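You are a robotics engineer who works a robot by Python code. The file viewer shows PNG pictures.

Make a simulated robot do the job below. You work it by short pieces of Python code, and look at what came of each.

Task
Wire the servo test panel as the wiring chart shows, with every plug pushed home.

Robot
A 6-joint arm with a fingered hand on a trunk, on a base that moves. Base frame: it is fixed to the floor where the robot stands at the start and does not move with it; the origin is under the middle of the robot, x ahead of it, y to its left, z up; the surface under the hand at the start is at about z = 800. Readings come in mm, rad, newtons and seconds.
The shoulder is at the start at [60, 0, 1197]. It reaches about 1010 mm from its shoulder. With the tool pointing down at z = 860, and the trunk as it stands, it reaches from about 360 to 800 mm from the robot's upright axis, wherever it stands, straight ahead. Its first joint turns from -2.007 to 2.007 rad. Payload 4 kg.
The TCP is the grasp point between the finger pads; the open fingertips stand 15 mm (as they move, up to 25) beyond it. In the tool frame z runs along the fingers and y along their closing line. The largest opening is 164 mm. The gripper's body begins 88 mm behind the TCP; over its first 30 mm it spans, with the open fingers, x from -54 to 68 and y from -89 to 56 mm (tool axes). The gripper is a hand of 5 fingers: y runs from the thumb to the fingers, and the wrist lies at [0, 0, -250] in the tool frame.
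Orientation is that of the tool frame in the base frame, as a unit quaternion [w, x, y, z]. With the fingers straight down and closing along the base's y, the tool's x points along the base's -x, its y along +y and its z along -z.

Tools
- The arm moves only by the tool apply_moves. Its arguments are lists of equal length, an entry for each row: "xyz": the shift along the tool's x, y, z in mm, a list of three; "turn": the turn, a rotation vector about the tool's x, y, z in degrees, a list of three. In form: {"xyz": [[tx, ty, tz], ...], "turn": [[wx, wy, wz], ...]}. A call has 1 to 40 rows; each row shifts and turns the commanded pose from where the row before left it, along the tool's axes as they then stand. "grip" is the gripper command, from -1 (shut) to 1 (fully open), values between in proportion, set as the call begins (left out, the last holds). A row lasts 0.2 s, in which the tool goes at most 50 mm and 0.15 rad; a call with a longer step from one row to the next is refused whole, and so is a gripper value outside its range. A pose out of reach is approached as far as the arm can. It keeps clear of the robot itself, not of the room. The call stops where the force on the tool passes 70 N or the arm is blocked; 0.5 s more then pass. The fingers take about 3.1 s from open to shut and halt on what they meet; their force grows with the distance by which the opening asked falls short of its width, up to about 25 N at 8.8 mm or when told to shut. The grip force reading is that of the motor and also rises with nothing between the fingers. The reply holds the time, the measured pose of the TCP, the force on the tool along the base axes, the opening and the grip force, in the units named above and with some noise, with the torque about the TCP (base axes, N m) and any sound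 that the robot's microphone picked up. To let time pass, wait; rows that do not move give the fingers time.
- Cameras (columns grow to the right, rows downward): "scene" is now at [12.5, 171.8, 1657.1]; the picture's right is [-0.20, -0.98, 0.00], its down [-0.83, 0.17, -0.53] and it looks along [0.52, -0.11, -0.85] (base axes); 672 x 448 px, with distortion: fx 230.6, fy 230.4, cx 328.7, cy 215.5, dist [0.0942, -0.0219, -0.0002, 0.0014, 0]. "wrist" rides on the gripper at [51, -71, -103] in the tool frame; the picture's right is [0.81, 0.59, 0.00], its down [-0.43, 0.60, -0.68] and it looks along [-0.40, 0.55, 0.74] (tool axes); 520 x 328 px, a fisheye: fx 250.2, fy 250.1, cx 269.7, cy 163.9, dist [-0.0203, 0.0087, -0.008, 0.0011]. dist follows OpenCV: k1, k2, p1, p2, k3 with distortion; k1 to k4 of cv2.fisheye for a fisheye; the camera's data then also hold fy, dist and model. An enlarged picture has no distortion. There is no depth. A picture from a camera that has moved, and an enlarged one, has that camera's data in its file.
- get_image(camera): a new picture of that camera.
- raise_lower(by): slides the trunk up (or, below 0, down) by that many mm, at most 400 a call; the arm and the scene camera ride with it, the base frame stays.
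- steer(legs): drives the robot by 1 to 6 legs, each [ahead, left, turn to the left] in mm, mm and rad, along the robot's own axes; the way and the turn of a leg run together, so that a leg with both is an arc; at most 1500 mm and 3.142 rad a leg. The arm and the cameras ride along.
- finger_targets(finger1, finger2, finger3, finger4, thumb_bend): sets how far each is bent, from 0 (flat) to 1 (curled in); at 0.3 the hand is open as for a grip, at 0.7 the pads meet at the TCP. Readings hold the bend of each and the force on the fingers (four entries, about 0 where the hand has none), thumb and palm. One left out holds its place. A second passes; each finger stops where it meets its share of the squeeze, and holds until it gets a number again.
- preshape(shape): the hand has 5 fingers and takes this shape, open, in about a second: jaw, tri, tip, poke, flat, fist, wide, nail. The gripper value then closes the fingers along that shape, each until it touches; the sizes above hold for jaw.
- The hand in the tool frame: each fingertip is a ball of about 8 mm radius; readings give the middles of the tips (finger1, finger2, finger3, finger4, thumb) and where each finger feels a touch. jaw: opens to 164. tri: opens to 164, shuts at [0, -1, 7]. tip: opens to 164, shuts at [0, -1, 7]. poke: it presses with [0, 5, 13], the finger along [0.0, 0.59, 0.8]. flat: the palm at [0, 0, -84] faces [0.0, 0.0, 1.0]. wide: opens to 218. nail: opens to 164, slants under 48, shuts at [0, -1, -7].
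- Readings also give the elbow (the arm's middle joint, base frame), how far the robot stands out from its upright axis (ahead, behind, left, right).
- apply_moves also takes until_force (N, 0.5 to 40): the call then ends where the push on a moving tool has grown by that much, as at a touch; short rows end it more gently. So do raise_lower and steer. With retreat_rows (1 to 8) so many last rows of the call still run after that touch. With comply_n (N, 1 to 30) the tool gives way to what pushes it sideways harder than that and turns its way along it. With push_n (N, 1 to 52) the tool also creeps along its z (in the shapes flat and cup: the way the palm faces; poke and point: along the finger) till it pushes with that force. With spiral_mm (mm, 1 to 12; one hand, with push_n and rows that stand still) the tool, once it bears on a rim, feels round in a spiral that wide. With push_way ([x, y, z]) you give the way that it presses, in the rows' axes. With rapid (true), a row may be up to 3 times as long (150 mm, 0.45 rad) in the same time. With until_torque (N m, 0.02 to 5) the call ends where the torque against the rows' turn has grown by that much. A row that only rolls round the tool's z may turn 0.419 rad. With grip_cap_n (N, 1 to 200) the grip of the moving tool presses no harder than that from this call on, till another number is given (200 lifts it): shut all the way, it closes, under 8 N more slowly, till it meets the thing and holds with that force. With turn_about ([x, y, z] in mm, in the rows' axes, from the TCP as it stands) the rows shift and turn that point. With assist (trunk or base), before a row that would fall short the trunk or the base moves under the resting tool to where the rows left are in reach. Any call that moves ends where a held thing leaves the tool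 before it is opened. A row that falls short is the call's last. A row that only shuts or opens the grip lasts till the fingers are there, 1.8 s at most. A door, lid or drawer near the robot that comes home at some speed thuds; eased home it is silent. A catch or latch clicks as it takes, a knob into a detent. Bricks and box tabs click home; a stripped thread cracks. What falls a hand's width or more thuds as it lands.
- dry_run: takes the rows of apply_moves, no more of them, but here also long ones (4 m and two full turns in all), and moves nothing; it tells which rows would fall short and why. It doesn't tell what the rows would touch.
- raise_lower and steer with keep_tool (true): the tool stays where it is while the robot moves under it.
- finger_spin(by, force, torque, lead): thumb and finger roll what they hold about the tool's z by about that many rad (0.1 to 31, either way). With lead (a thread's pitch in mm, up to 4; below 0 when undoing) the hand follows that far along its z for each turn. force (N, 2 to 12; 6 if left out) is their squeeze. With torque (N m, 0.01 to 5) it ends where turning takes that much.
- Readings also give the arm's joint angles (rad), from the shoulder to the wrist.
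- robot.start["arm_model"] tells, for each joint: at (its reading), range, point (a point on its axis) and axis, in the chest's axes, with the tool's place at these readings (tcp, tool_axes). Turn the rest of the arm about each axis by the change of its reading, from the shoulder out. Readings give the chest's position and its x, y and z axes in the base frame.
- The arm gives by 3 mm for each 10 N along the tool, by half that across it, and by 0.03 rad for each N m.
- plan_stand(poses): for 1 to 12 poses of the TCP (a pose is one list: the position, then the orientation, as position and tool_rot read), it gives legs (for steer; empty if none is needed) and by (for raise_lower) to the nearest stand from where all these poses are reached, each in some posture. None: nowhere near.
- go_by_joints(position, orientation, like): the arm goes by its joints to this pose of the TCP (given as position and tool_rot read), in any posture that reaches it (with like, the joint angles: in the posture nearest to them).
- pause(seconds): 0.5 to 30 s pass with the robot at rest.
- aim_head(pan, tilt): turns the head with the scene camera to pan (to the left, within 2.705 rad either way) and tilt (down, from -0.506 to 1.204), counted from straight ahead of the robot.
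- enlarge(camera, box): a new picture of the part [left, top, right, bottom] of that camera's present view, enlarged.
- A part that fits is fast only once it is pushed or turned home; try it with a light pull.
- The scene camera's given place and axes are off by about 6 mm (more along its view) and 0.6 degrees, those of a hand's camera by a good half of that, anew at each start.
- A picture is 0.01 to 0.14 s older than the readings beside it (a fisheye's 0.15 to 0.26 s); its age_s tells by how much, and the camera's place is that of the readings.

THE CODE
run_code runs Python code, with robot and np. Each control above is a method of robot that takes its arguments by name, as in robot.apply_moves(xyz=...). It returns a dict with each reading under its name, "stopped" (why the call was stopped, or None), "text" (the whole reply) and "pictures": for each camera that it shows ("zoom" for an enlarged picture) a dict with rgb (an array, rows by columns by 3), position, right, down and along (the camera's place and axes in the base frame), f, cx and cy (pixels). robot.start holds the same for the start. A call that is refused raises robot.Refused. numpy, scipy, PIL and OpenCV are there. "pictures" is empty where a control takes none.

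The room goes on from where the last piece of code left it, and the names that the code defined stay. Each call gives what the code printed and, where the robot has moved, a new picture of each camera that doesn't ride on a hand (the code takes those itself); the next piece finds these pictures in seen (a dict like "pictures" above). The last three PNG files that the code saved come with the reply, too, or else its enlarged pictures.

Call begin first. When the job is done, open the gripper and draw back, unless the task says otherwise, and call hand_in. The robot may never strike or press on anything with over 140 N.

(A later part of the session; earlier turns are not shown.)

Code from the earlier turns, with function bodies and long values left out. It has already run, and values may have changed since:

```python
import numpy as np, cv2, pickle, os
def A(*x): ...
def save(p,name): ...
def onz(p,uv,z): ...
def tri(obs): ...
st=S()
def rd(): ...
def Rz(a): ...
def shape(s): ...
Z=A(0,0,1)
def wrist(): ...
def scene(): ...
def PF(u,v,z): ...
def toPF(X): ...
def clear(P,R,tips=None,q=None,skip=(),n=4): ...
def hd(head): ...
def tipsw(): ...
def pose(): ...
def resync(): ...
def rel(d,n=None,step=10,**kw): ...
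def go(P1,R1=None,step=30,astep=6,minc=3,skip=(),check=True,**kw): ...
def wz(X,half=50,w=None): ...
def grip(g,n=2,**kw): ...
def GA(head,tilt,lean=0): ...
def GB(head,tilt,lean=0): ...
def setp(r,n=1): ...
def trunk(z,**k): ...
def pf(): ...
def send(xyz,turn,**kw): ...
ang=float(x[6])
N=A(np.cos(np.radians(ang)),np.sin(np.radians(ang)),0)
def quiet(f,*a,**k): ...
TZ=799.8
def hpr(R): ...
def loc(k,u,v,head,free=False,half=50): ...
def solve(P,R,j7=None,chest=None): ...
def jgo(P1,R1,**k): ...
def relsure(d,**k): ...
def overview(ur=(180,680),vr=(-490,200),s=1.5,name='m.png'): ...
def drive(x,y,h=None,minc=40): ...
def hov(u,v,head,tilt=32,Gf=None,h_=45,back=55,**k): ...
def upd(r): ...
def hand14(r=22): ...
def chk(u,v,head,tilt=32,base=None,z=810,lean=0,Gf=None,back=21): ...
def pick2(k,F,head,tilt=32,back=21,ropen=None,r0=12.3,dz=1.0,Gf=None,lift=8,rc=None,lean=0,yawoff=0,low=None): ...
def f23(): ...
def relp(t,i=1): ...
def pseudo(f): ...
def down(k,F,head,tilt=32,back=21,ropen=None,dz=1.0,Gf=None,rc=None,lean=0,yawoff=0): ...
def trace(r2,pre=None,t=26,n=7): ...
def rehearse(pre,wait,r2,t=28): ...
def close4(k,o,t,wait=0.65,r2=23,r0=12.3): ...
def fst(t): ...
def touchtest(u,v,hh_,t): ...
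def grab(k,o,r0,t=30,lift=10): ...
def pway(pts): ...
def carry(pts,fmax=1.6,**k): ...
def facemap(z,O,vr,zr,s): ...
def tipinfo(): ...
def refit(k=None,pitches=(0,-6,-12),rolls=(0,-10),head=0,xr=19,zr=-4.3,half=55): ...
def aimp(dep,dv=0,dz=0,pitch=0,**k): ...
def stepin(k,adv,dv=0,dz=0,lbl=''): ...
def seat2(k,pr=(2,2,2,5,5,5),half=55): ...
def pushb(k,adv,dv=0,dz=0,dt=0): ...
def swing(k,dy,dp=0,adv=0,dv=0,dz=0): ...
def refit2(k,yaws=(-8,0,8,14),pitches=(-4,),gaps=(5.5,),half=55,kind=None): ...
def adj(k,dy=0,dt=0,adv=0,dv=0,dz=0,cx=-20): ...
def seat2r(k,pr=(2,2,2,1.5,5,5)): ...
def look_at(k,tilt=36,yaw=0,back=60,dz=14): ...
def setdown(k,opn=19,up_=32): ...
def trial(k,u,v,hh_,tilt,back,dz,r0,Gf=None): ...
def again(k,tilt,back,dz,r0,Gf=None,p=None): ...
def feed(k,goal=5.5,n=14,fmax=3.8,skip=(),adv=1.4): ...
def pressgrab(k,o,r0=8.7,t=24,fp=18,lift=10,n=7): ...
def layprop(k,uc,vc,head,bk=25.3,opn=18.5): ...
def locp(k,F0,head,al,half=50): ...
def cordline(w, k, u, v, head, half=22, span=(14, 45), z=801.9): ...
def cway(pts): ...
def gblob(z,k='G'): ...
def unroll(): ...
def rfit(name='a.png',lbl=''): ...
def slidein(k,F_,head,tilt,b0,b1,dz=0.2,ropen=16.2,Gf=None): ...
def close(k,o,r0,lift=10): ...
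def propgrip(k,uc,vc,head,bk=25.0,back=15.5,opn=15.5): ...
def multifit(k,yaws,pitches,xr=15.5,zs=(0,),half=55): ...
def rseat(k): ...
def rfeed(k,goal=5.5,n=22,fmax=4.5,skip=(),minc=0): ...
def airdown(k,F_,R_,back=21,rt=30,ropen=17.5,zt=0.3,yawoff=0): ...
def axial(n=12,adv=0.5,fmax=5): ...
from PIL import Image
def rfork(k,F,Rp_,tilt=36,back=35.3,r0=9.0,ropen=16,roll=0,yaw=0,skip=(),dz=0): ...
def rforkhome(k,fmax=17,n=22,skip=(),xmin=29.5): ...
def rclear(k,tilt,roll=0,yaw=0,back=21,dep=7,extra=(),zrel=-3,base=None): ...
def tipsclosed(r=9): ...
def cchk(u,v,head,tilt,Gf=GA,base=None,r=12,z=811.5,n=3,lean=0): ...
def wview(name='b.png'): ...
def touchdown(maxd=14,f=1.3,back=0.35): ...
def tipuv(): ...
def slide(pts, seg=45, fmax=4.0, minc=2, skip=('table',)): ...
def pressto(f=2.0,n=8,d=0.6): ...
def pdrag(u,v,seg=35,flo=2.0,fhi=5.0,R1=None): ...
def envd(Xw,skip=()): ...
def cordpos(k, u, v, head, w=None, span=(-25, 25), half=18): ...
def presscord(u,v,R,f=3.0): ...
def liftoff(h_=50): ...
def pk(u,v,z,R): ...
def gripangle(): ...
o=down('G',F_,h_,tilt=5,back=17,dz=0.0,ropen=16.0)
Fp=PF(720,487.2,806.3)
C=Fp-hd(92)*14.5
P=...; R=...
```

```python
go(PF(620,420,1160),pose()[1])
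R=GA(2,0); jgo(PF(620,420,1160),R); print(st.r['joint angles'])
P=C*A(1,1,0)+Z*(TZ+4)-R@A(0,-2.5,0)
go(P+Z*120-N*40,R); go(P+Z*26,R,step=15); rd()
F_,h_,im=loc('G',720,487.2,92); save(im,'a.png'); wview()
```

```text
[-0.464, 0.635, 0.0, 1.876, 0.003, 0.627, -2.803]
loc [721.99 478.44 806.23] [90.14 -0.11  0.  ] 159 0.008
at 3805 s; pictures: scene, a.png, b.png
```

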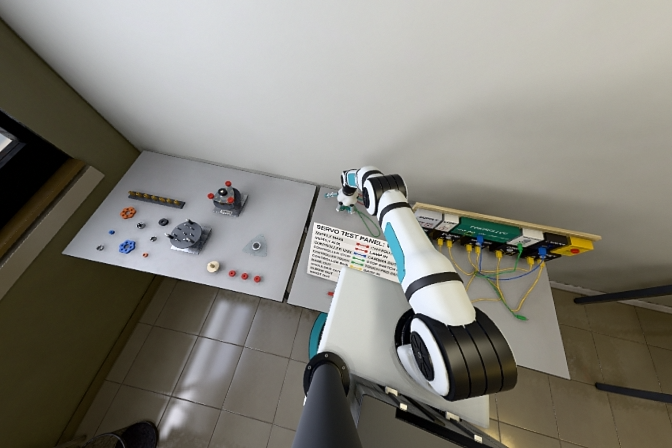

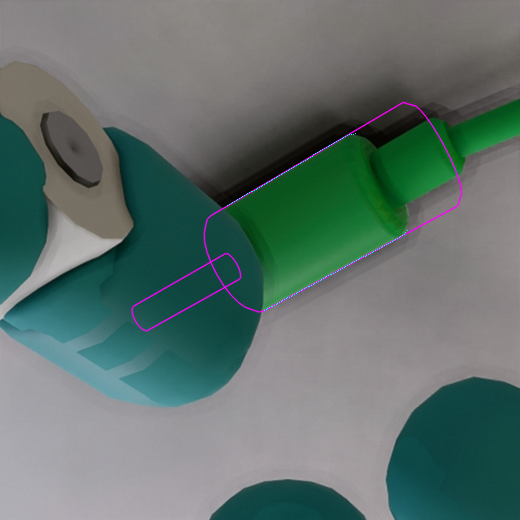

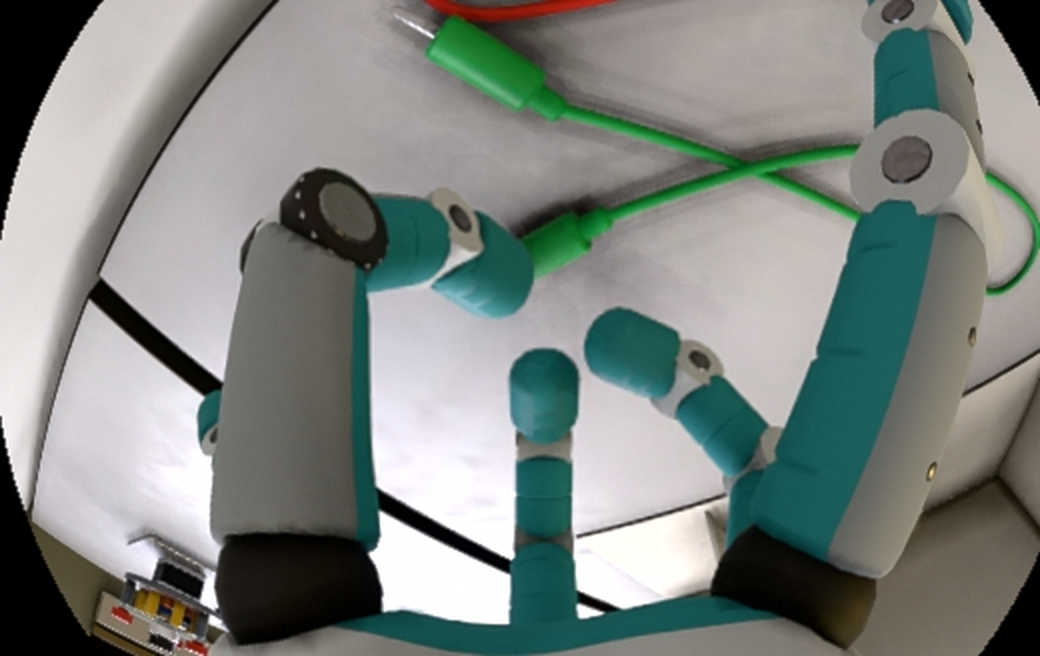

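```python
C=PF(722,471.5,0); P=C+Z*(TZ+4)-R@A(0,-2.5,0)
go(P+Z*14,R,step=6,skip=('table',)); r=quiet(go,P,R,step=3,check=False,until_force=3); print(r['stopped'])
z0=[[0,0,0]]
r=send(z0*5,z0*5,push_n=3); print(st.r['mean force'],st.r['finger forces'],[round(toPF(t)[2]-TZ,1) for t in tipsw()])
r=send(z0*8,z0*8,grip=-1,grip_cap_n=5,push_n=3); print(r['stopped'],st.r['width'],st.r['grip_force'],st.r['finger forces'],st.r['mean force'])
r=send([[0,0,-8]]*3,z0*3); rd(); print(r['stopped'],st.r['width'],st.r['grip_force'],st.r['finger forces'],st.r['fingertips'],st.r.get('touch'))
P,R=pose(); z=wz(P+R@A(0,0,-7),60); Image.fromarray(z['rgb']).save('a.png')
```

```text
None
[-0.05, 0.17, 0.75] [0.1, 0.9, 1.6, 0.0, 0.8, 0.0] [np.float64(10.8), np.float64(7.6), np.float64(7.6), np.float64(11.5), np.float64(7.8)]
None 10.9 4.9 [0.1, 2.5, 2.7, 2.0, 5.1, 0.0] [0.02, -0.19, 4.08]
None 10.9 5.4 [0.0, 2.6, 2.7, 0.0, 4.9, 0.1] [[93.2, -30.0, 3.1], [8.0, 10.9, -8.2], [-7.9, 11.6, -7.2], [-93.2, -30.6, 2.2], [0.2, -14.2, -7.6]] [None, [7.3, 4.4, -7.5], [-6.8, 4.3, -7.5], None, [-0.2, -8.3, -6.9]]
at 3812 s; pictures: scene, a.png
```

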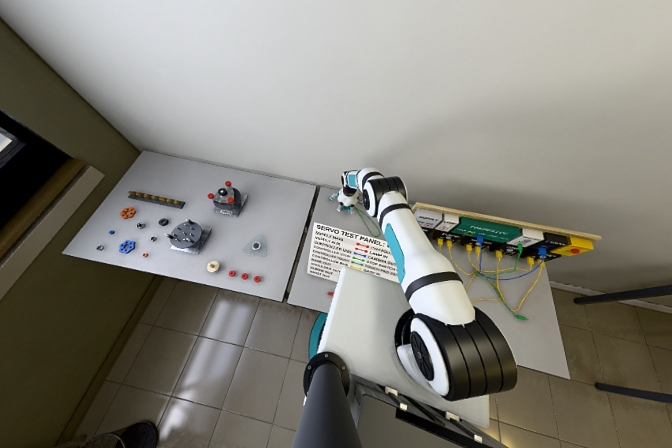

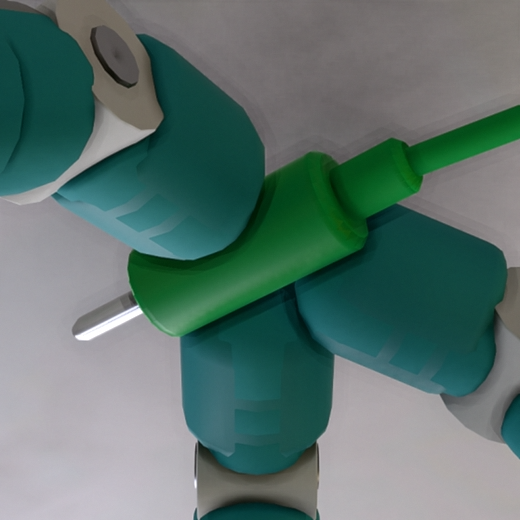

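```python
def ff(): return st.r['finger forces'][1:3]+st.r['finger forces'][4:5]
def ncarry(pts,fmax=1.5,step=25):
    for u,v,z,hh_,Gf_ in pts:
        r=quiet(go,PF(u,v,z),Gf_(hh_,0),step=step,astep=5); rd(); f=toPF(st.r['mean force'])
        print((u,v,z,hh_),r['stopped'] or '',np.round(f,1),ff(),st.r['width'])
        if np.linalg.norm(f)>fmax or max(ff())<2: return False
    return True
ok=ncarry([(700,450,900,0,GA),(680,420,1020,-5,GA),(660,400,1180,-10,GA),(650,390,1340,-10,GA),(630,380,1480,-10,GA)])
print(st.r['joint angles']); wview()
```

```text
(700, 450, 900, 0)  [ 0.  -0.3  0. ] [2.6, 2.8, 4.9] 10.8
(680, 420, 1020, -5)  [ 0.1  0.  -0. ] [2.5, 2.8, 4.9] 10.8
(660, 400, 1180, -10)  [ 0.2  0.1 -0.4] [2.6, 2.7, 4.8] 10.8
(650, 390, 1340, -10)  [ 0.3  0.5 -0.5] [2.6, 2.9, 4.8] 10.9
(630, 380, 1480, -10)  [ 0.1 -0.1 -0.2] [3.0, 3.0, 5.3] 10.9
[-0.387, 0.192, 0.0, 1.632, 0.0, 1.319, -2.667]
at 3823 s; pictures: scene, b.png
```

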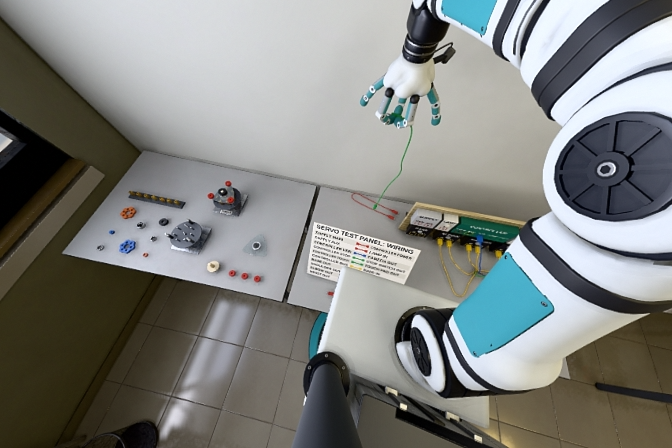

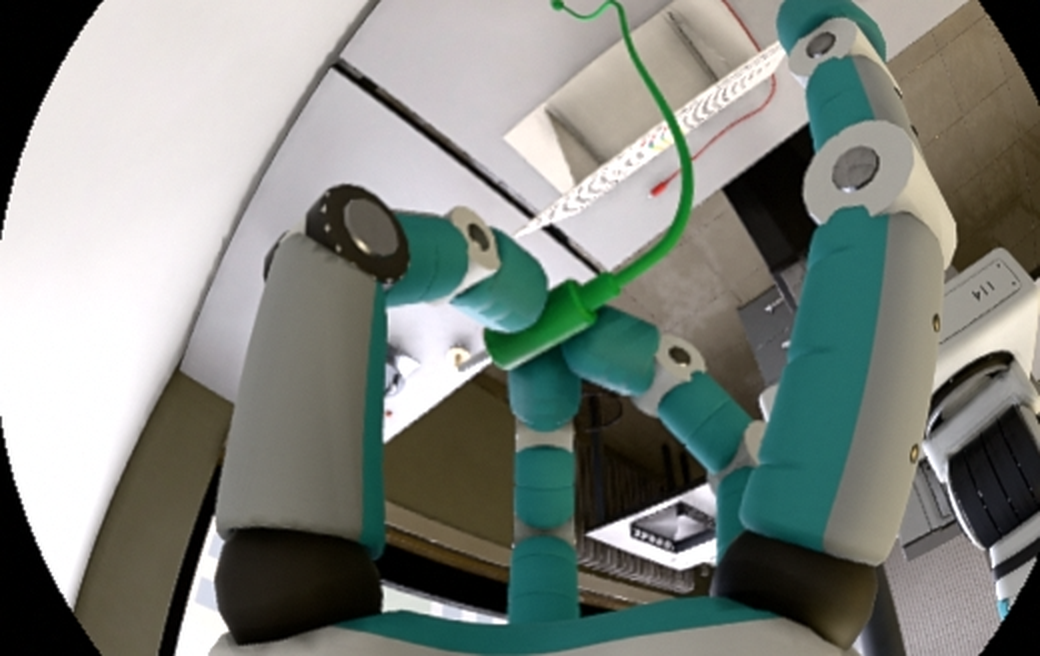

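```python
ok=ncarry([(590,330,1540,-18,GA),(570,150,1550,-35,GA),(540,-60,1550,-55,GA),(480,-200,1500,-70,GA)])
print(st.r['joint angles'])
if ok:
    drive(-128,190); robot.aim_head(pan=-0.25,tilt=1.0); rd(); print(toPF(pose()[0]),ff())
wview()
```

```text
Traceback (most recent call last):
  File "code393", line 1, in <module>
    ok=ncarry([(590,330,1540,-18,GA),(570,150,1550,-35,GA),(540,-60,1550,-55,GA),(480,-200,1500,-70,GA)])
  File "code392", line 4, in ncarry
    r=quiet(go,PF(u,v,z),Gf_(hh_,0),step=step,astep=5); rd(); f=toPF(st.r['mean force'])
  File "code62", line 5, in quiet
    with contextlib.redirect_stdout(b): r=f(*a,**k)
                                          ~^^^^^^^^
Exception: path bad {'q': array([-0.31,  0.03,  0.  ,  1.68,  0.  ,  1.43, -2.61]), 'margin': -0.02, 'err': 0.0, 'dq': 0.03, 'clear': (136.4, 'wall', 'cam')}
at 3823 s; pictures: none, as the robot has not moved
```

```python
ok=ncarry([(590,340,1400,-18,GA),(565,280,1385,-25,GA)])
p=robot.get_image(camera='scene')['pictures']['scene']; Image.fromarray(p['rgb']).save('a.png')
if ok: ok=ncarry([(560,150,1380,-38,GA),(550,0,1390,-52,GA),(520,-180,1400,-72,GA)])
print(st.r['joint angles'])
if ok:
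    drive(-128,190); robot.aim_head(pan=-0.25,tilt=1.0); rd(); print(toPF(pose()[0]),ff())
wview()
```

```text
(590, 340, 1400, -18)  [0.4 0.2 0.2] [2.5, 3.0, 5.1] 10.7
(565, 280, 1385, -25)  [ 0.  -0.1 -0.2] [2.4, 2.9, 5.0] 10.7
(560, 150, 1380, -38)  [ 0.1  0.5 -0.2] [2.4, 3.1, 4.9] 11.0
(550, 0, 1390, -52)  [-0.2 -0.2 -0.7] [2.2, 3.2, 4.7] 11.0
(520, -180, 1400, -72)  [ 0.2 -0.1 -0.2] [2.2, 2.9, 4.9] 10.8
[0.745, 0.37, 0.0, 1.595, 0.0, 1.178, -2.717]
drive None [-127.3, 182.0, 0.026]
[ 324.12 -213.11 1399.67] [2.2, 2.9, 4.6]
at 3843 s; pictures: scene, a.png, b.png
```

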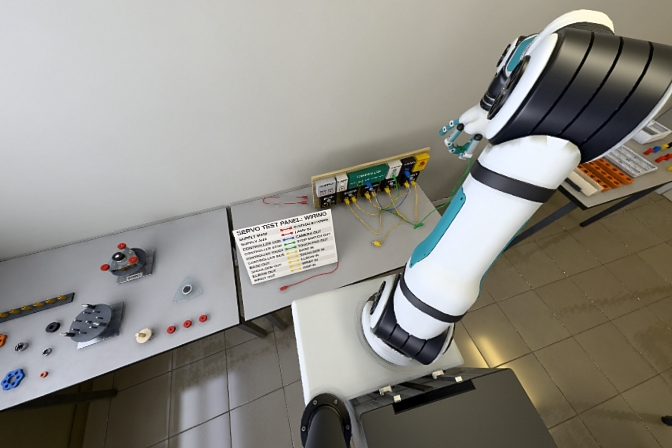

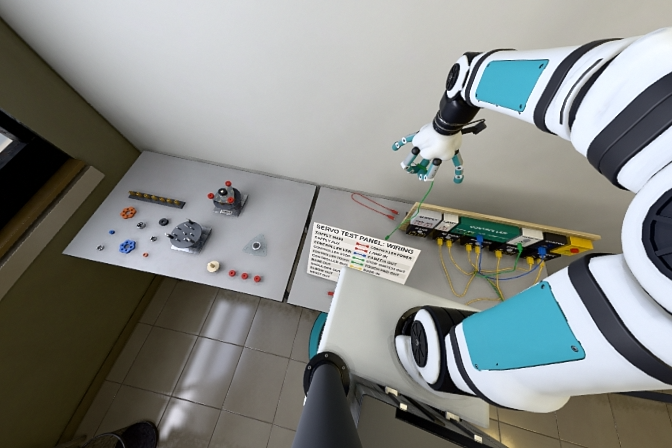

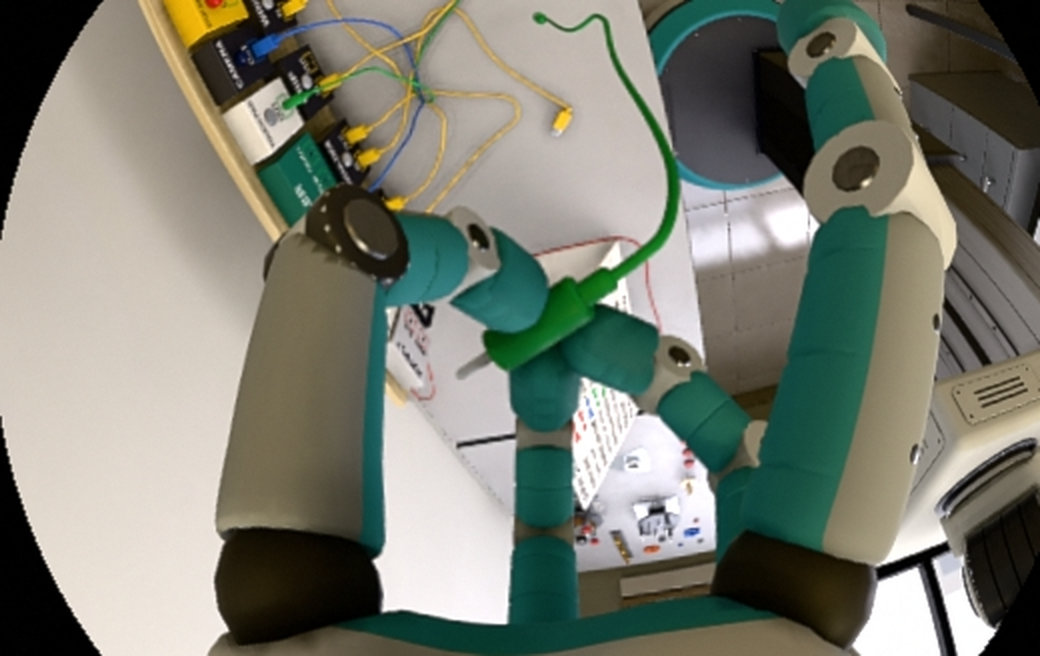

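```python
print(pseudo(tri)); print(pseudo(gblob))
w=wrist(); p=scene()
X=tri([(w,(270,9.5)),(p,(419,225))]); print(X)
```

```text
swap
  np .zeros (3, 3) ()1 =>M np .zeros 3 ()1 =>b
  obs get_iter for_iter unpack_s =>p, uv end_for
  ray p, uv ()2 =>d np .eye 3 ()1 np .outer d, d ()2 - =>Q, M Q += =>M, b Q np .array p 'position' [] ()1 @ += =>b J
  np .linalg .solve|self M, b ()2 =>X
  X, obs get_iter p uv swap lis0 swap get_iter for_iter unpack_s =>p, uv float np .round np .linalg .norm|self proj p, X ()2 A uv ()1 - ()1 1 ()2 ()1 list_app J end_for swap =>uv =>p tup2 ret  swap =>uv =>p reraise
  cmask z 'rgb' [] k ()2 .astype|self np .uint8 ()1 =>m distance_transform_edt m ()1 =>dt np .unravel_index|self dt .argmax|self ()0 dt .shape ()2 unpack_s =>y, x
  np .nonzero|self dt 0.62 dt .max|self ()0 * > np .hypot np .indices|self dt .shape ()1 A y, x ()2 None None sli2 None None tup3 [] - ()0 3.5 dt .max|self ()0 * < & ()1 unpack_s =>yy, xx A xx .mean|self ()0 yy .mean|self ()0 ()2 ret 
(array([ 339.03, -198.7 ,  943.39]), [1.9, 0.9])
at 3846 s; pictures: none, as the robot has not moved
```

```python
ok=ncarry([(295,-345,1340,-80,GA)]); trunk(1400); 
ok=ok and ncarry([(295,-345,1255,-75,GA),(296,-300,1215,-68,GA),(298,-210,1140,-58,GA),(302,-110,1040,-48,GA)],step=15)
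trunk(1330)
ok=ok and ncarry([(308,-10,915,-42,GA),(318,55,850,-40,GA)],step=15); print(st.r['joint angles'])
wview(); overview(ur=(170,680),vr=(-490,200),s=1.4)
```

```text
(295, -345, 1340, -80)  [ 0.2  0.3 -0. ] [2.3, 2.8, 4.5] 10.8
trunk None [-127.2, 183.3, 1400.5]
(295, -345, 1255, -75)  [ 0.1 -0.3 -0.2] [3.0, 2.7, 5.2] 10.8
(296, -300, 1215, -68)  [0.1 0.1 0.1] [2.7, 3.3, 5.3] 10.7
(298, -210, 1140, -58)  [ 0.1  0.2 -0.5] [2.3, 3.1, 4.9] 10.7
Traceback (most recent call last):
  File "code396", line 2, in <module>
    ok=ok and ncarry([(295,-345,1255,-75,GA),(296,-300,1215,-68,GA),(298,-210,1140,-58,GA),(302,-110,1040,-48,GA)],step=15)
              ~~~~~~^^^^^^^^^^^^^^^^^^^^^^^^^^^^^^^^^^^^^^^^^^^^^^^^^^^^^^^^^^^^^^^^^^^^^^^^^^^^^^^^^^^^^^^^^^^^^^^^^^^^^^^
  File "code392", line 4, in ncarry
    r=quiet(go,PF(u,v,z),Gf_(hh_,0),step=step,astep=5); rd(); f=toPF(st.r['mean force'])
  File "code62", line 5, in quiet
    with contextlib.redirect_stdout(b): r=f(*a,**k)
                                          ~^^^^^^^^
Exception: path bad {'q': array([ 0.63,  0.71,  0.  ,  2.  , -0.  ,  0.43, -3.01]), 'margin': -0.01, 'err': 0.0, 'dq': 0.04, 'clear': (206.9, 'plugUSB', 'f4l2')}
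at 3858 s; pictures: scene
```

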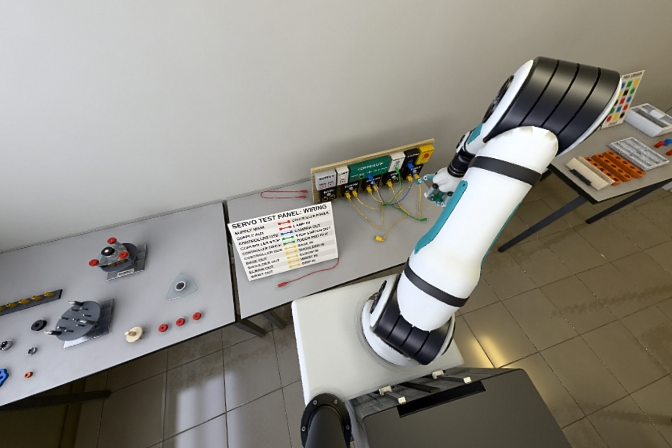

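```python
ok=ncarry([(302,-110,1040,-57,GA)],step=15)
ok=ok and ncarry([(308,-10,915,-47,GA),(318,55,850,-42,GA)],step=15); print(st.r['joint angles'])
wview(); overview(ur=(170,680),vr=(-490,200),s=1.4)
```

```text
(302, -110, 1040, -57)  [ 0.  -0.1 -0.1] [2.5, 3.2, 5.1] 10.7
(308, -10, 915, -47)  [-0.2 -0.  -0. ] [2.3, 3.1, 4.9] 11.3
(318, 55, 850, -42)  [-0.5 -0.1  0. ] [2.4, 3.1, 5.0] 11.4
[0.278, 1.169, 0.0, 1.943, -0.024, 0.026, -2.749]
at 3868 s; pictures: scene, b.png, m.png
```

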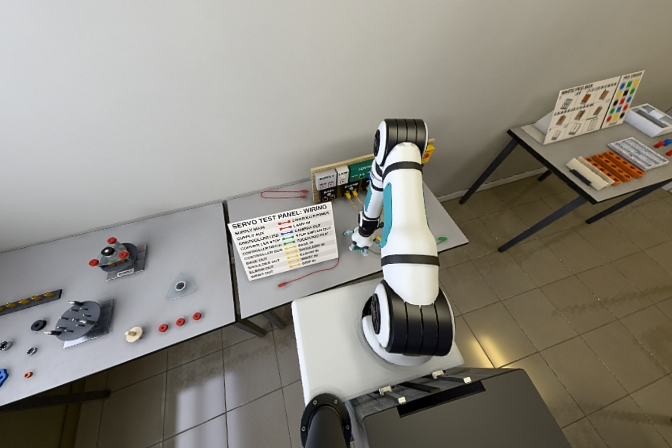

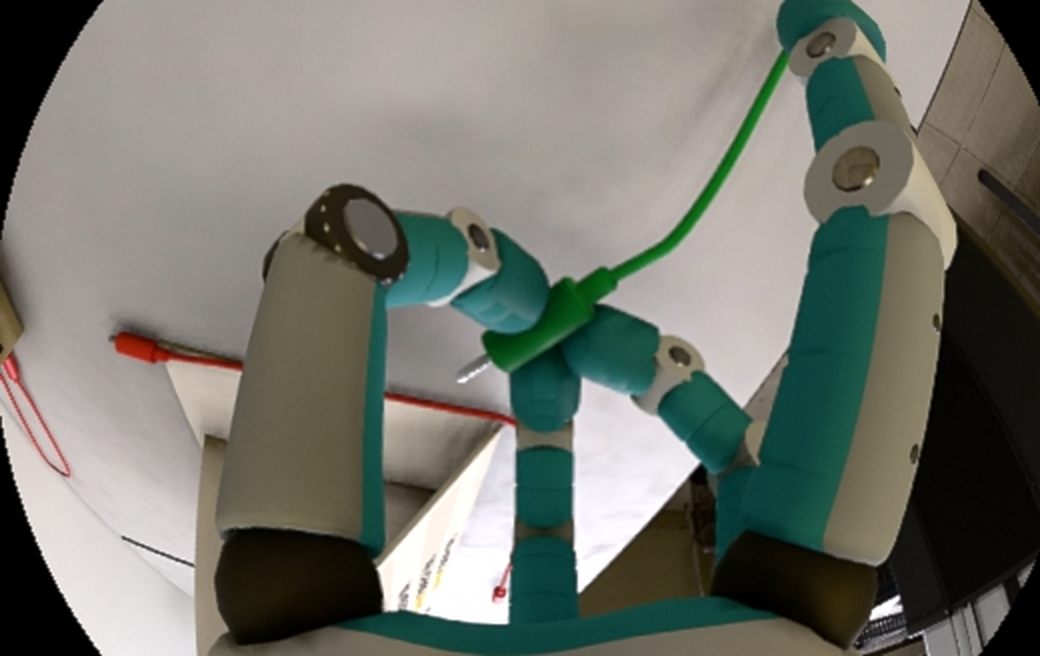

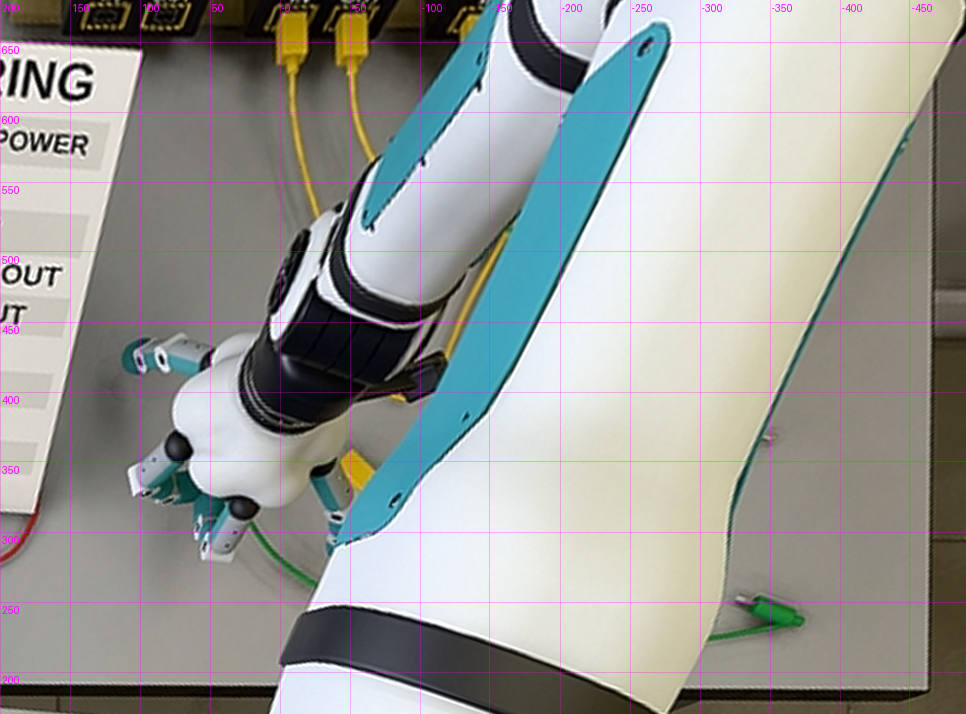

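```python
zt=toPF(pose()[0])[2]; ch=st.r['chest position'][2]
trunk(ch-(zt-812)); print(toPF(pose()[0]))
r=upd(robot.raise_lower(by=-14,until_force=2.0)); rd(); resync(); print(r['stopped'],toPF(pose()[0]),st.r['mean force'])
grip(-0.68); rd(); print(st.r['width'])
trunk(st.r['chest position'][2]+40); grip(-0.6)
go(pose()[0]+Z*90+N*40,pose()[1]); trunk(1200+130); hand14(17)
jgo(PF(420,-150,1080),GA(10,20)); trunk(1200+0*130) if False else None
print(st.r['chest position']); overview(ur=(170,680),vr=(-490,200),s=1.4)
```

```text
trunk None [-127.8, 185.8, 1360.6]
[316.57  54.37 810.7 ]
the force on the tool changed by as much as was asked; the commanded pose is now the measured one [316.37  54.79 809.7 ] [0.3, 0.51, 0.67]
27.0
trunk None [-128.1, 185.8, 1399.7]
trunk None [-128.6, 184.6, 1332.3]
[-128.1, 184.6, 1331.0]
at 3901 s; pictures: scene, m.png
```

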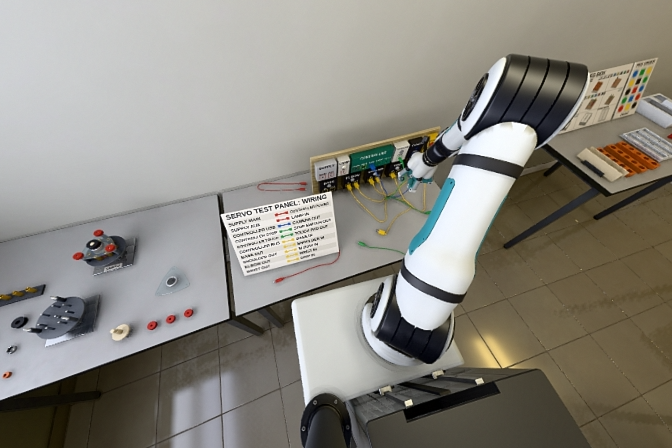

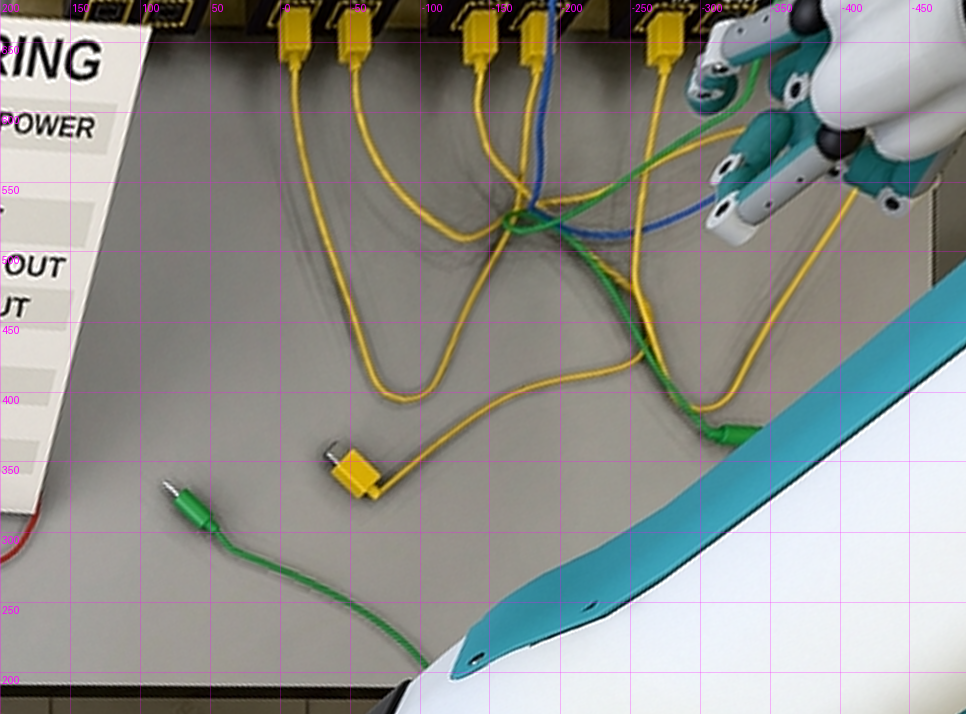

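```python
rel(Z*130,step=30); trunk(1200); robot.aim_head(pan=-0.16,tilt=1.13); rd()
print(chk(328,70,45,20,back=18))
hov(328,70,45,tilt=20,h_=40,back=45)
F_,h_,im=loc('G',328,70,45); save(im,'a.png')
```

```text
trunk None [-128.2, 184.8, 1200.1]
(0.29, array([0.51, 0.71, 0.  , 2.28, 1.34, 0.35, 0.46]), [(1.2, 'table', 'f4l2'), (73.2, 'chart', 'f4l1'), (75.7, 'foot', 'f4l1')])
loc [325.77  65.05 806.3 ] [46.36 -1.38  0.05] 259 0.021
at 3912 s; pictures: scene, a.png
```

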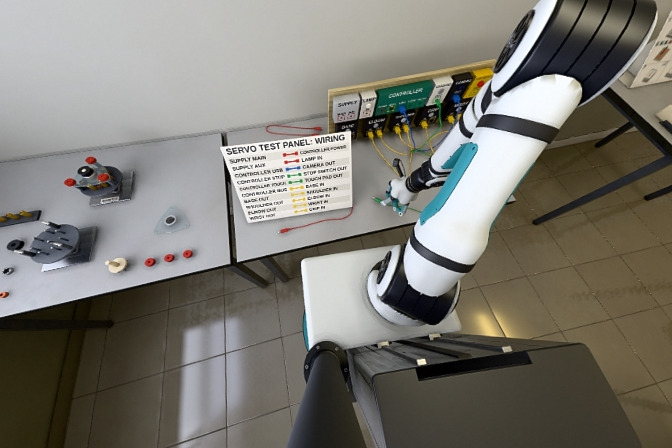

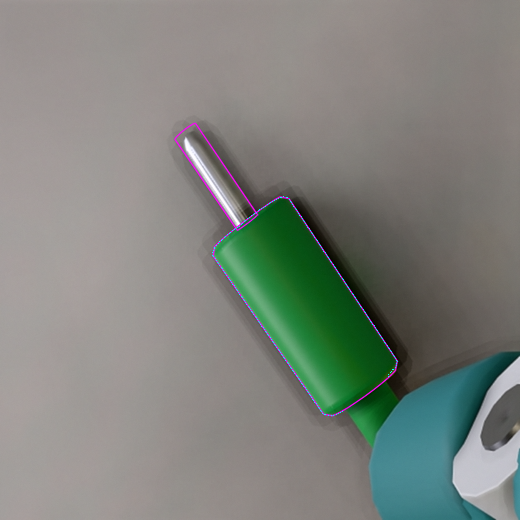

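```python
o=down('G',F_,h_,tilt=28,back=18.5,dz=0.1,ropen=15.8)
if o: 
    ok=close('G',o,10.0,lift=10); print(ok,gripangle(),st.r['fingertips'][0],st.r['fingertips'][3],st.r.get('touch'))
```

```text
touch z [809.9 810.9] (0.3, 0.0) pre [19.34 -0.29 -5.02] 214 0.029
closed (2.1, 1.7) 3.7 BAD FIT 44
 plug [326.6  64.6 816.3] [46.  -2.1] rel [20.1  0.1 -2.8] n 44 (0.0, 0.1) x 12.2 -13.0
False None [12.2, -2.9, 6.9] [-13.0, -2.1, 7.2] None
at 3924 s; pictures: scene, a.png
```

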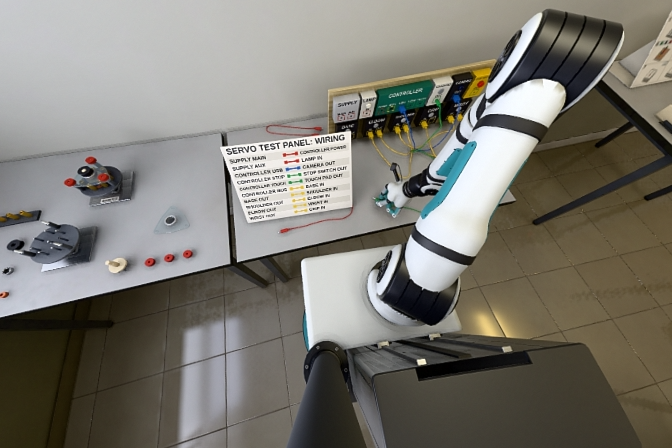

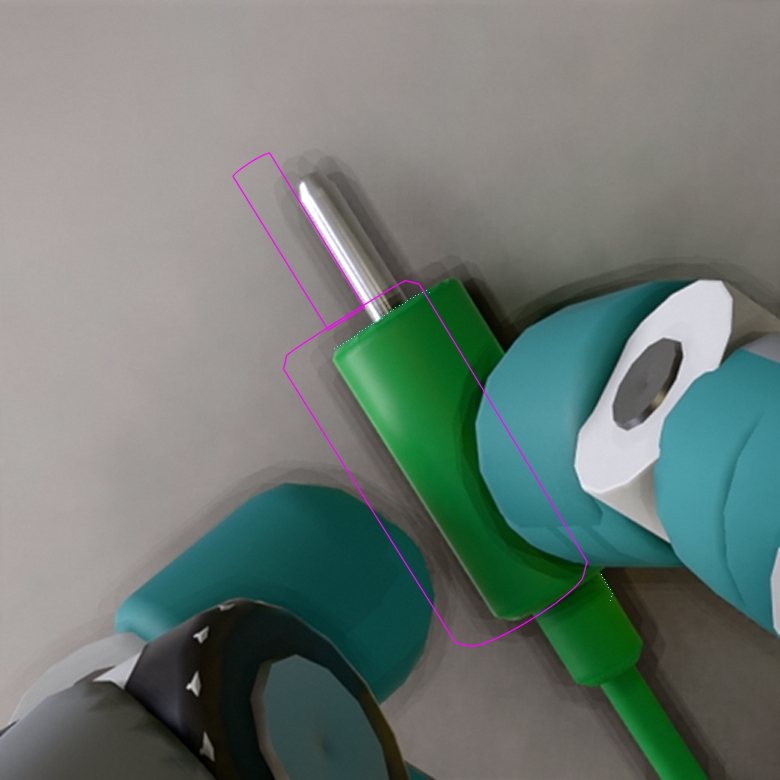

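```python
setp(16); relsure(Z*20,step=10)
r=send([[0,0,0]],[[0,0,0]],grip_cap_n=200); print(st.r['bend'],st.r['shape'])
F_,h_,im=loc('G',326,65,46)
o=down('G',F_,h_,tilt=28,back=18.5,dz=0.1,ropen=15.8)
if o: 
    ok=close('G',o,10.0,lift=10); print(ok,gripangle(),st.r['fingertips'][0],st.r['fingertips'][3],st.r.get('touch'))
```

```text
[0.66, 0.75, 0.75, 0.66, 1.0] fingers
loc [325.47  64.1  805.95] [46.64 -1.83  0.05] 165 0.016
touch z [811.1 810.3] (1.2, 1.4) pre [18.89 -0.7  -5.16] 210 0.028
closed (6.8, 8.2) 4.8  plug [321.9  65.2 813.9] [55.3 -1. ] rel [19.1  0.1 -5.5] n 138 (5.4, 5.6) x 10.6 -12.1
True [-34.0, -16.0] [10.6, -3.5, 6.9] [-12.1, -1.9, 6.6] [[5.9, -1.9, 9.7], None, None, [-5.4, -2.6, 9.2], None]
at 3938 s; pictures: scene, a.png
```

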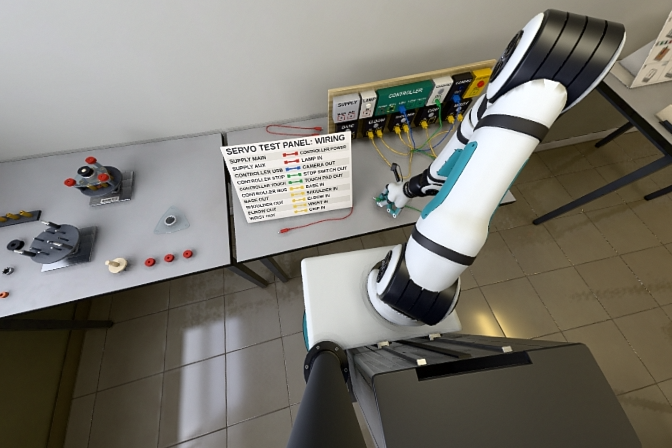

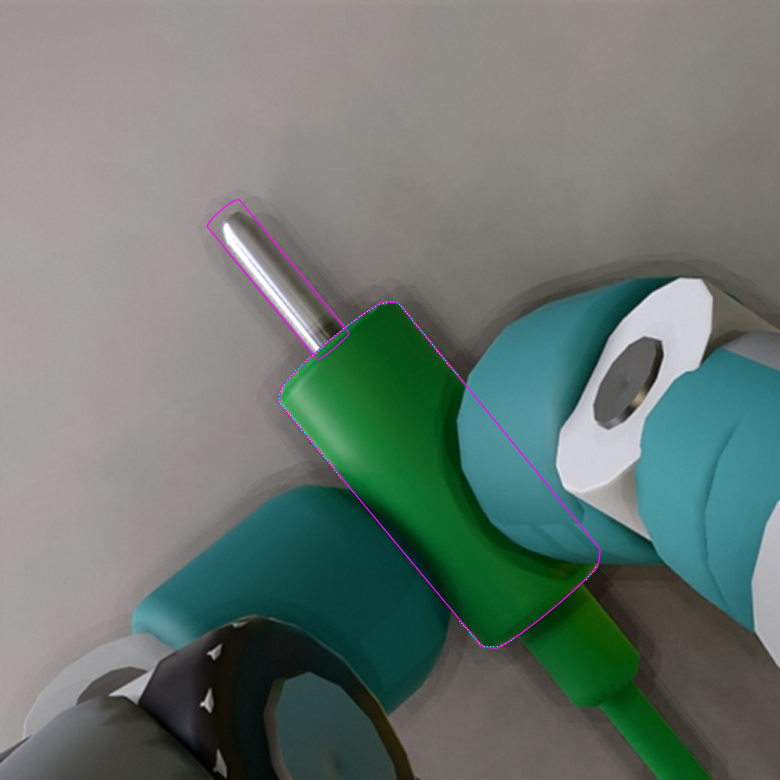

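```python
ok=carry([(370,20,828,80,3),(432,-36,826,104,9)])
rfit('a.png'); w=wview()
print(cordpos('Y',440,-63,20,w,span=(-40,40),half=12))
```

```text
(370, 20, 828, 80, 3) F [ 0.2  0.  -0.1] (5.3, 5.5)
(432, -36, 826, 104, 9) F [-0.5 -0.1  0.3] (5.2, 5.4)
 plug [432.1 -36.1 826. ] [104.6   9.1] rel [19.1 -0.  -5.7] n 139 (5.2, 5.4) x 10.6 -12.1
cord [440.9 -65.3] 24.3 15
(np.float64(440.85138585677856), np.float64(-65.33916341674207), np.float64(24.31458787918668))
at 3943 s; pictures: scene, a.png, b.png
```

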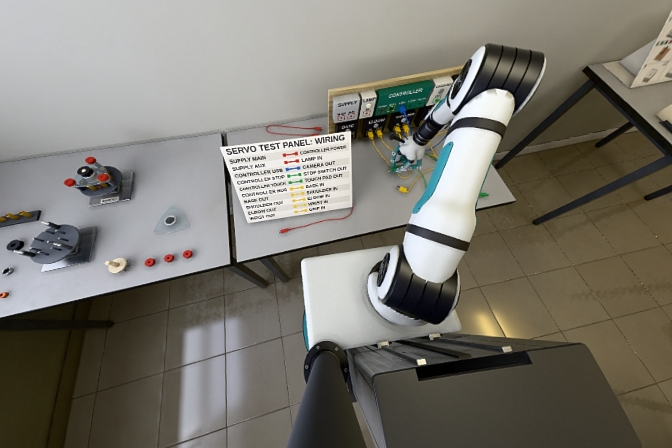

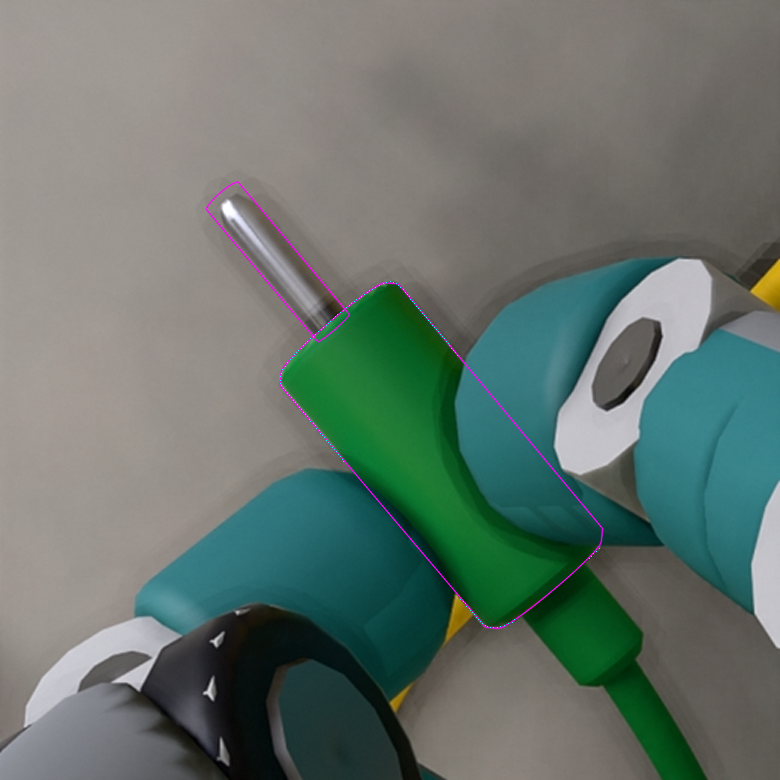

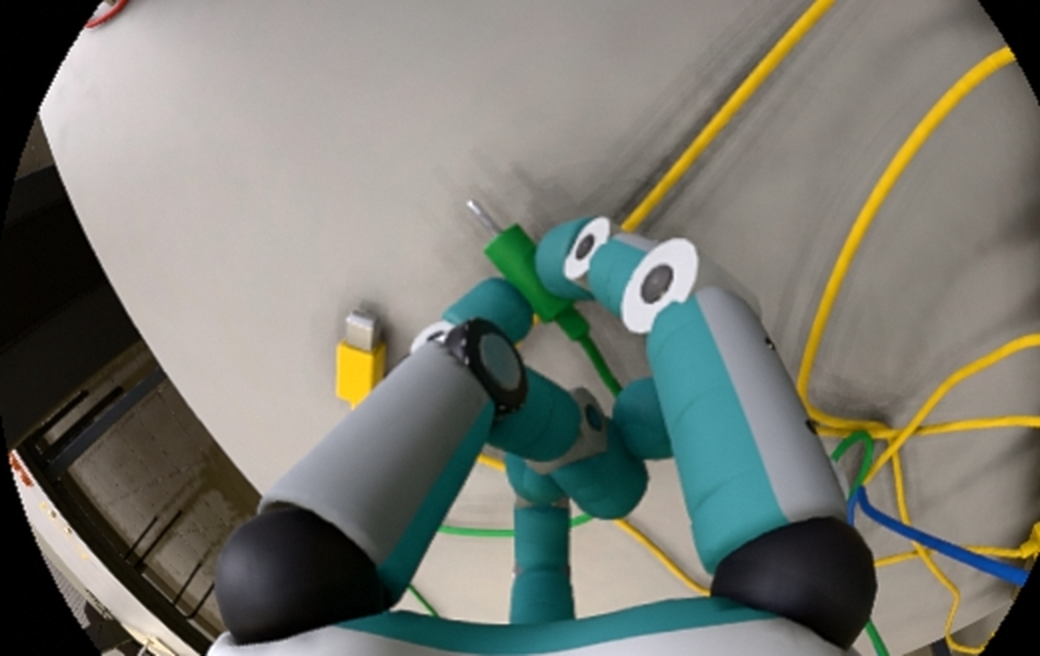

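```python
F1,R1=propgrip('G',438,-66.5,104,bk=25.0,back=18,opn=15.3)
print(hpr(R1), hpr(pose()[1]@GA(0,0).T@Rz(ang)))
```

```text
plug [432.  -42.2 814. ] [103.9   9. ] rel [19.1 -0.1 -5.5] n 137 (5.2, 5.3) x 10.6 -12.1
down plug [431.8 -42.  805.8] [104.   9.] rel [19.1 -0.2 -5.2] n 138 (5.3, 5.5) x 10.6 -12.1
caged [17.5  1.8 -2. ] [59.65  6.75 -6.42] 15 (0.2, 0.5) [np.float64(12.1), np.float64(39.2), np.float64(39.5), np.float64(9.8), np.float64(45.6)]
[59.65  6.75 -6.42] [ 95.43 -17.89  -1.43]
at 3953 s; pictures: scene, a.png
```

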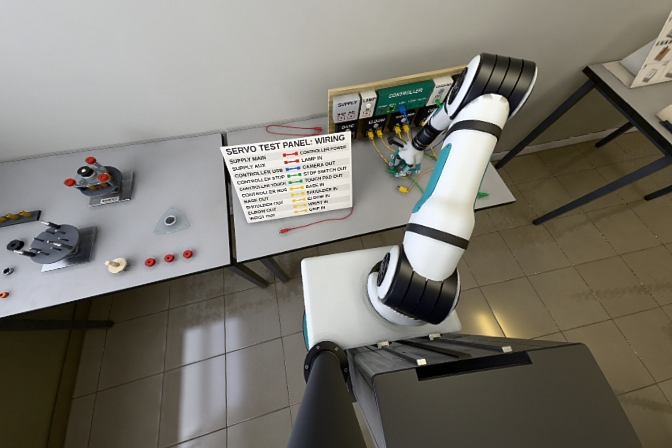

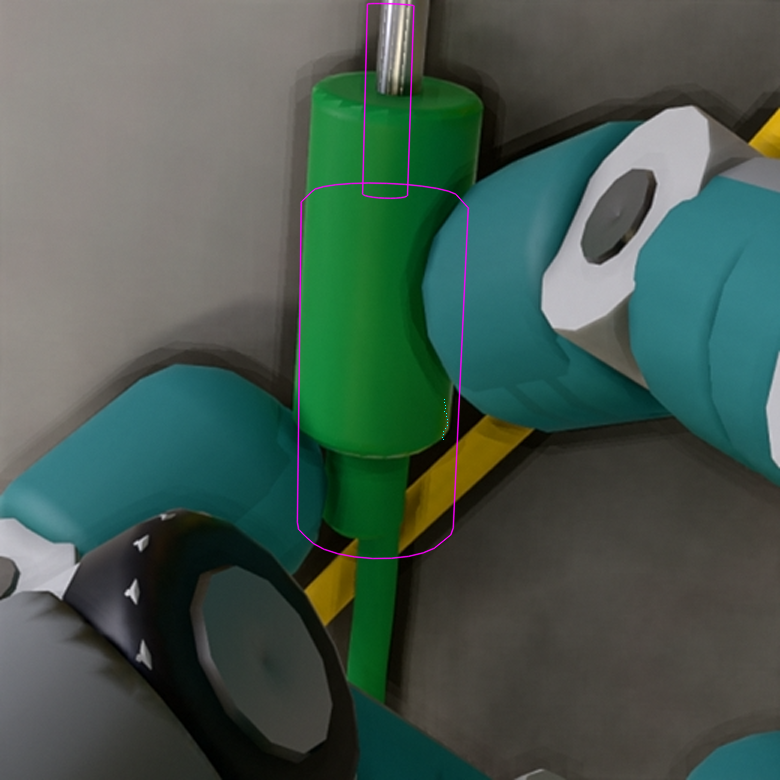

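```python
setp(17); relsure(Z*30-hd(60)*25,step=10); rd()
go(pose()[0],GA(62,20)); rd()
w=wrist(); z=wz(PF(441,-48,806),60); X=toPF(onz(z,gblob(z,'G'),806.3)); print(X)
Fc=PF(X[0],X[1],806.3)+hd(60)*14
F_,R_=locp('G',Fc,60,2,half=55); h_=hpr(R_)[0]
```

```text
[446.09 -48.66 806.3 ]
locp [454.  -38.2 804.9] [45.73 -0.98 -0.13] 239 0.04
at 3958 s; pictures: scene, b.png
```

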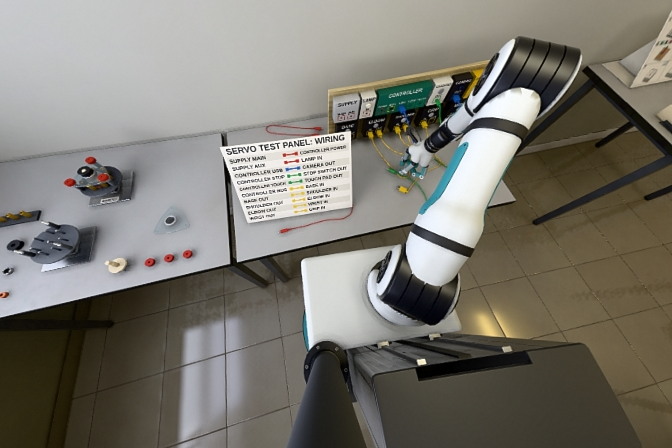

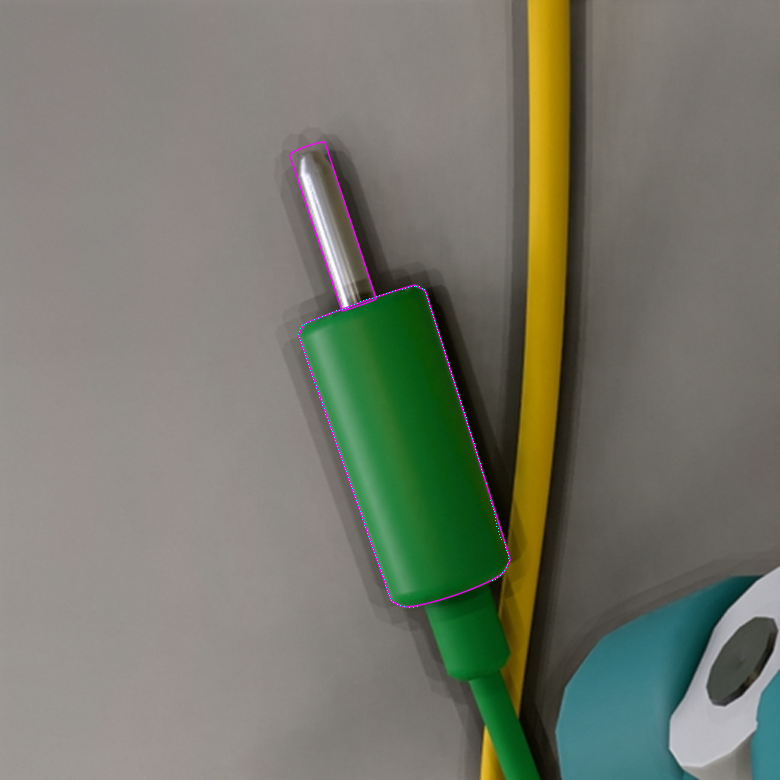

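```python
print(pseudo(slidein))
F_[2]=806.3
o=slidein('G',F_,h_,20,-13,17.5,dz=0.3,ropen=15.8)
wview()
```

```text
down k, F_ head, tilt b0, dz 0.3 + ropen, Gf ('tilt', 'back', 'dz', 'ropen', 'Gf') ()8 =>o
  o to_bool JT ret None
  hd head ()1 =>a quiet rel a neg b1, b0 - 0.8 + * 2 3 ('step', 'until_force') ()4
  quiet rel Z neg 3 * 0.5 1.5 ('step', 'until_force') ()4 relsure Z dz * 1 0 ('n', 'filt') ()3 rd ()0
  wz o 0 [] a 14 * - 55 ()2 =>z edgefit z, k o 0 [] o 1 [] (3, 3, 1.5, 0.01, 3, 4) ('prior',) ()5 unpack_s =>F1, R1 =>inf pose ()0 unpack_s =>P =>R
  print 'slid' np .round|self R1 .T F1, P R pinpt 13.6 ()1 @ + - @ 1 ()2 hpr R1 ()1 inf 'n' [] pf ()0 st .r 'mean force' [] ()6 F1, R1 tup2 ret 
touch z [809.7 810.5] (1.1, 0.5) pre [-14.1    2.74  -6.18] 176 0.028
slid [18.6  0.  -3.8] [46.95  1.51  0.07] 209 (0.0, 0.3) [0.46, 0.17, 0.58]
at 3972 s; pictures: scene, b.png
```

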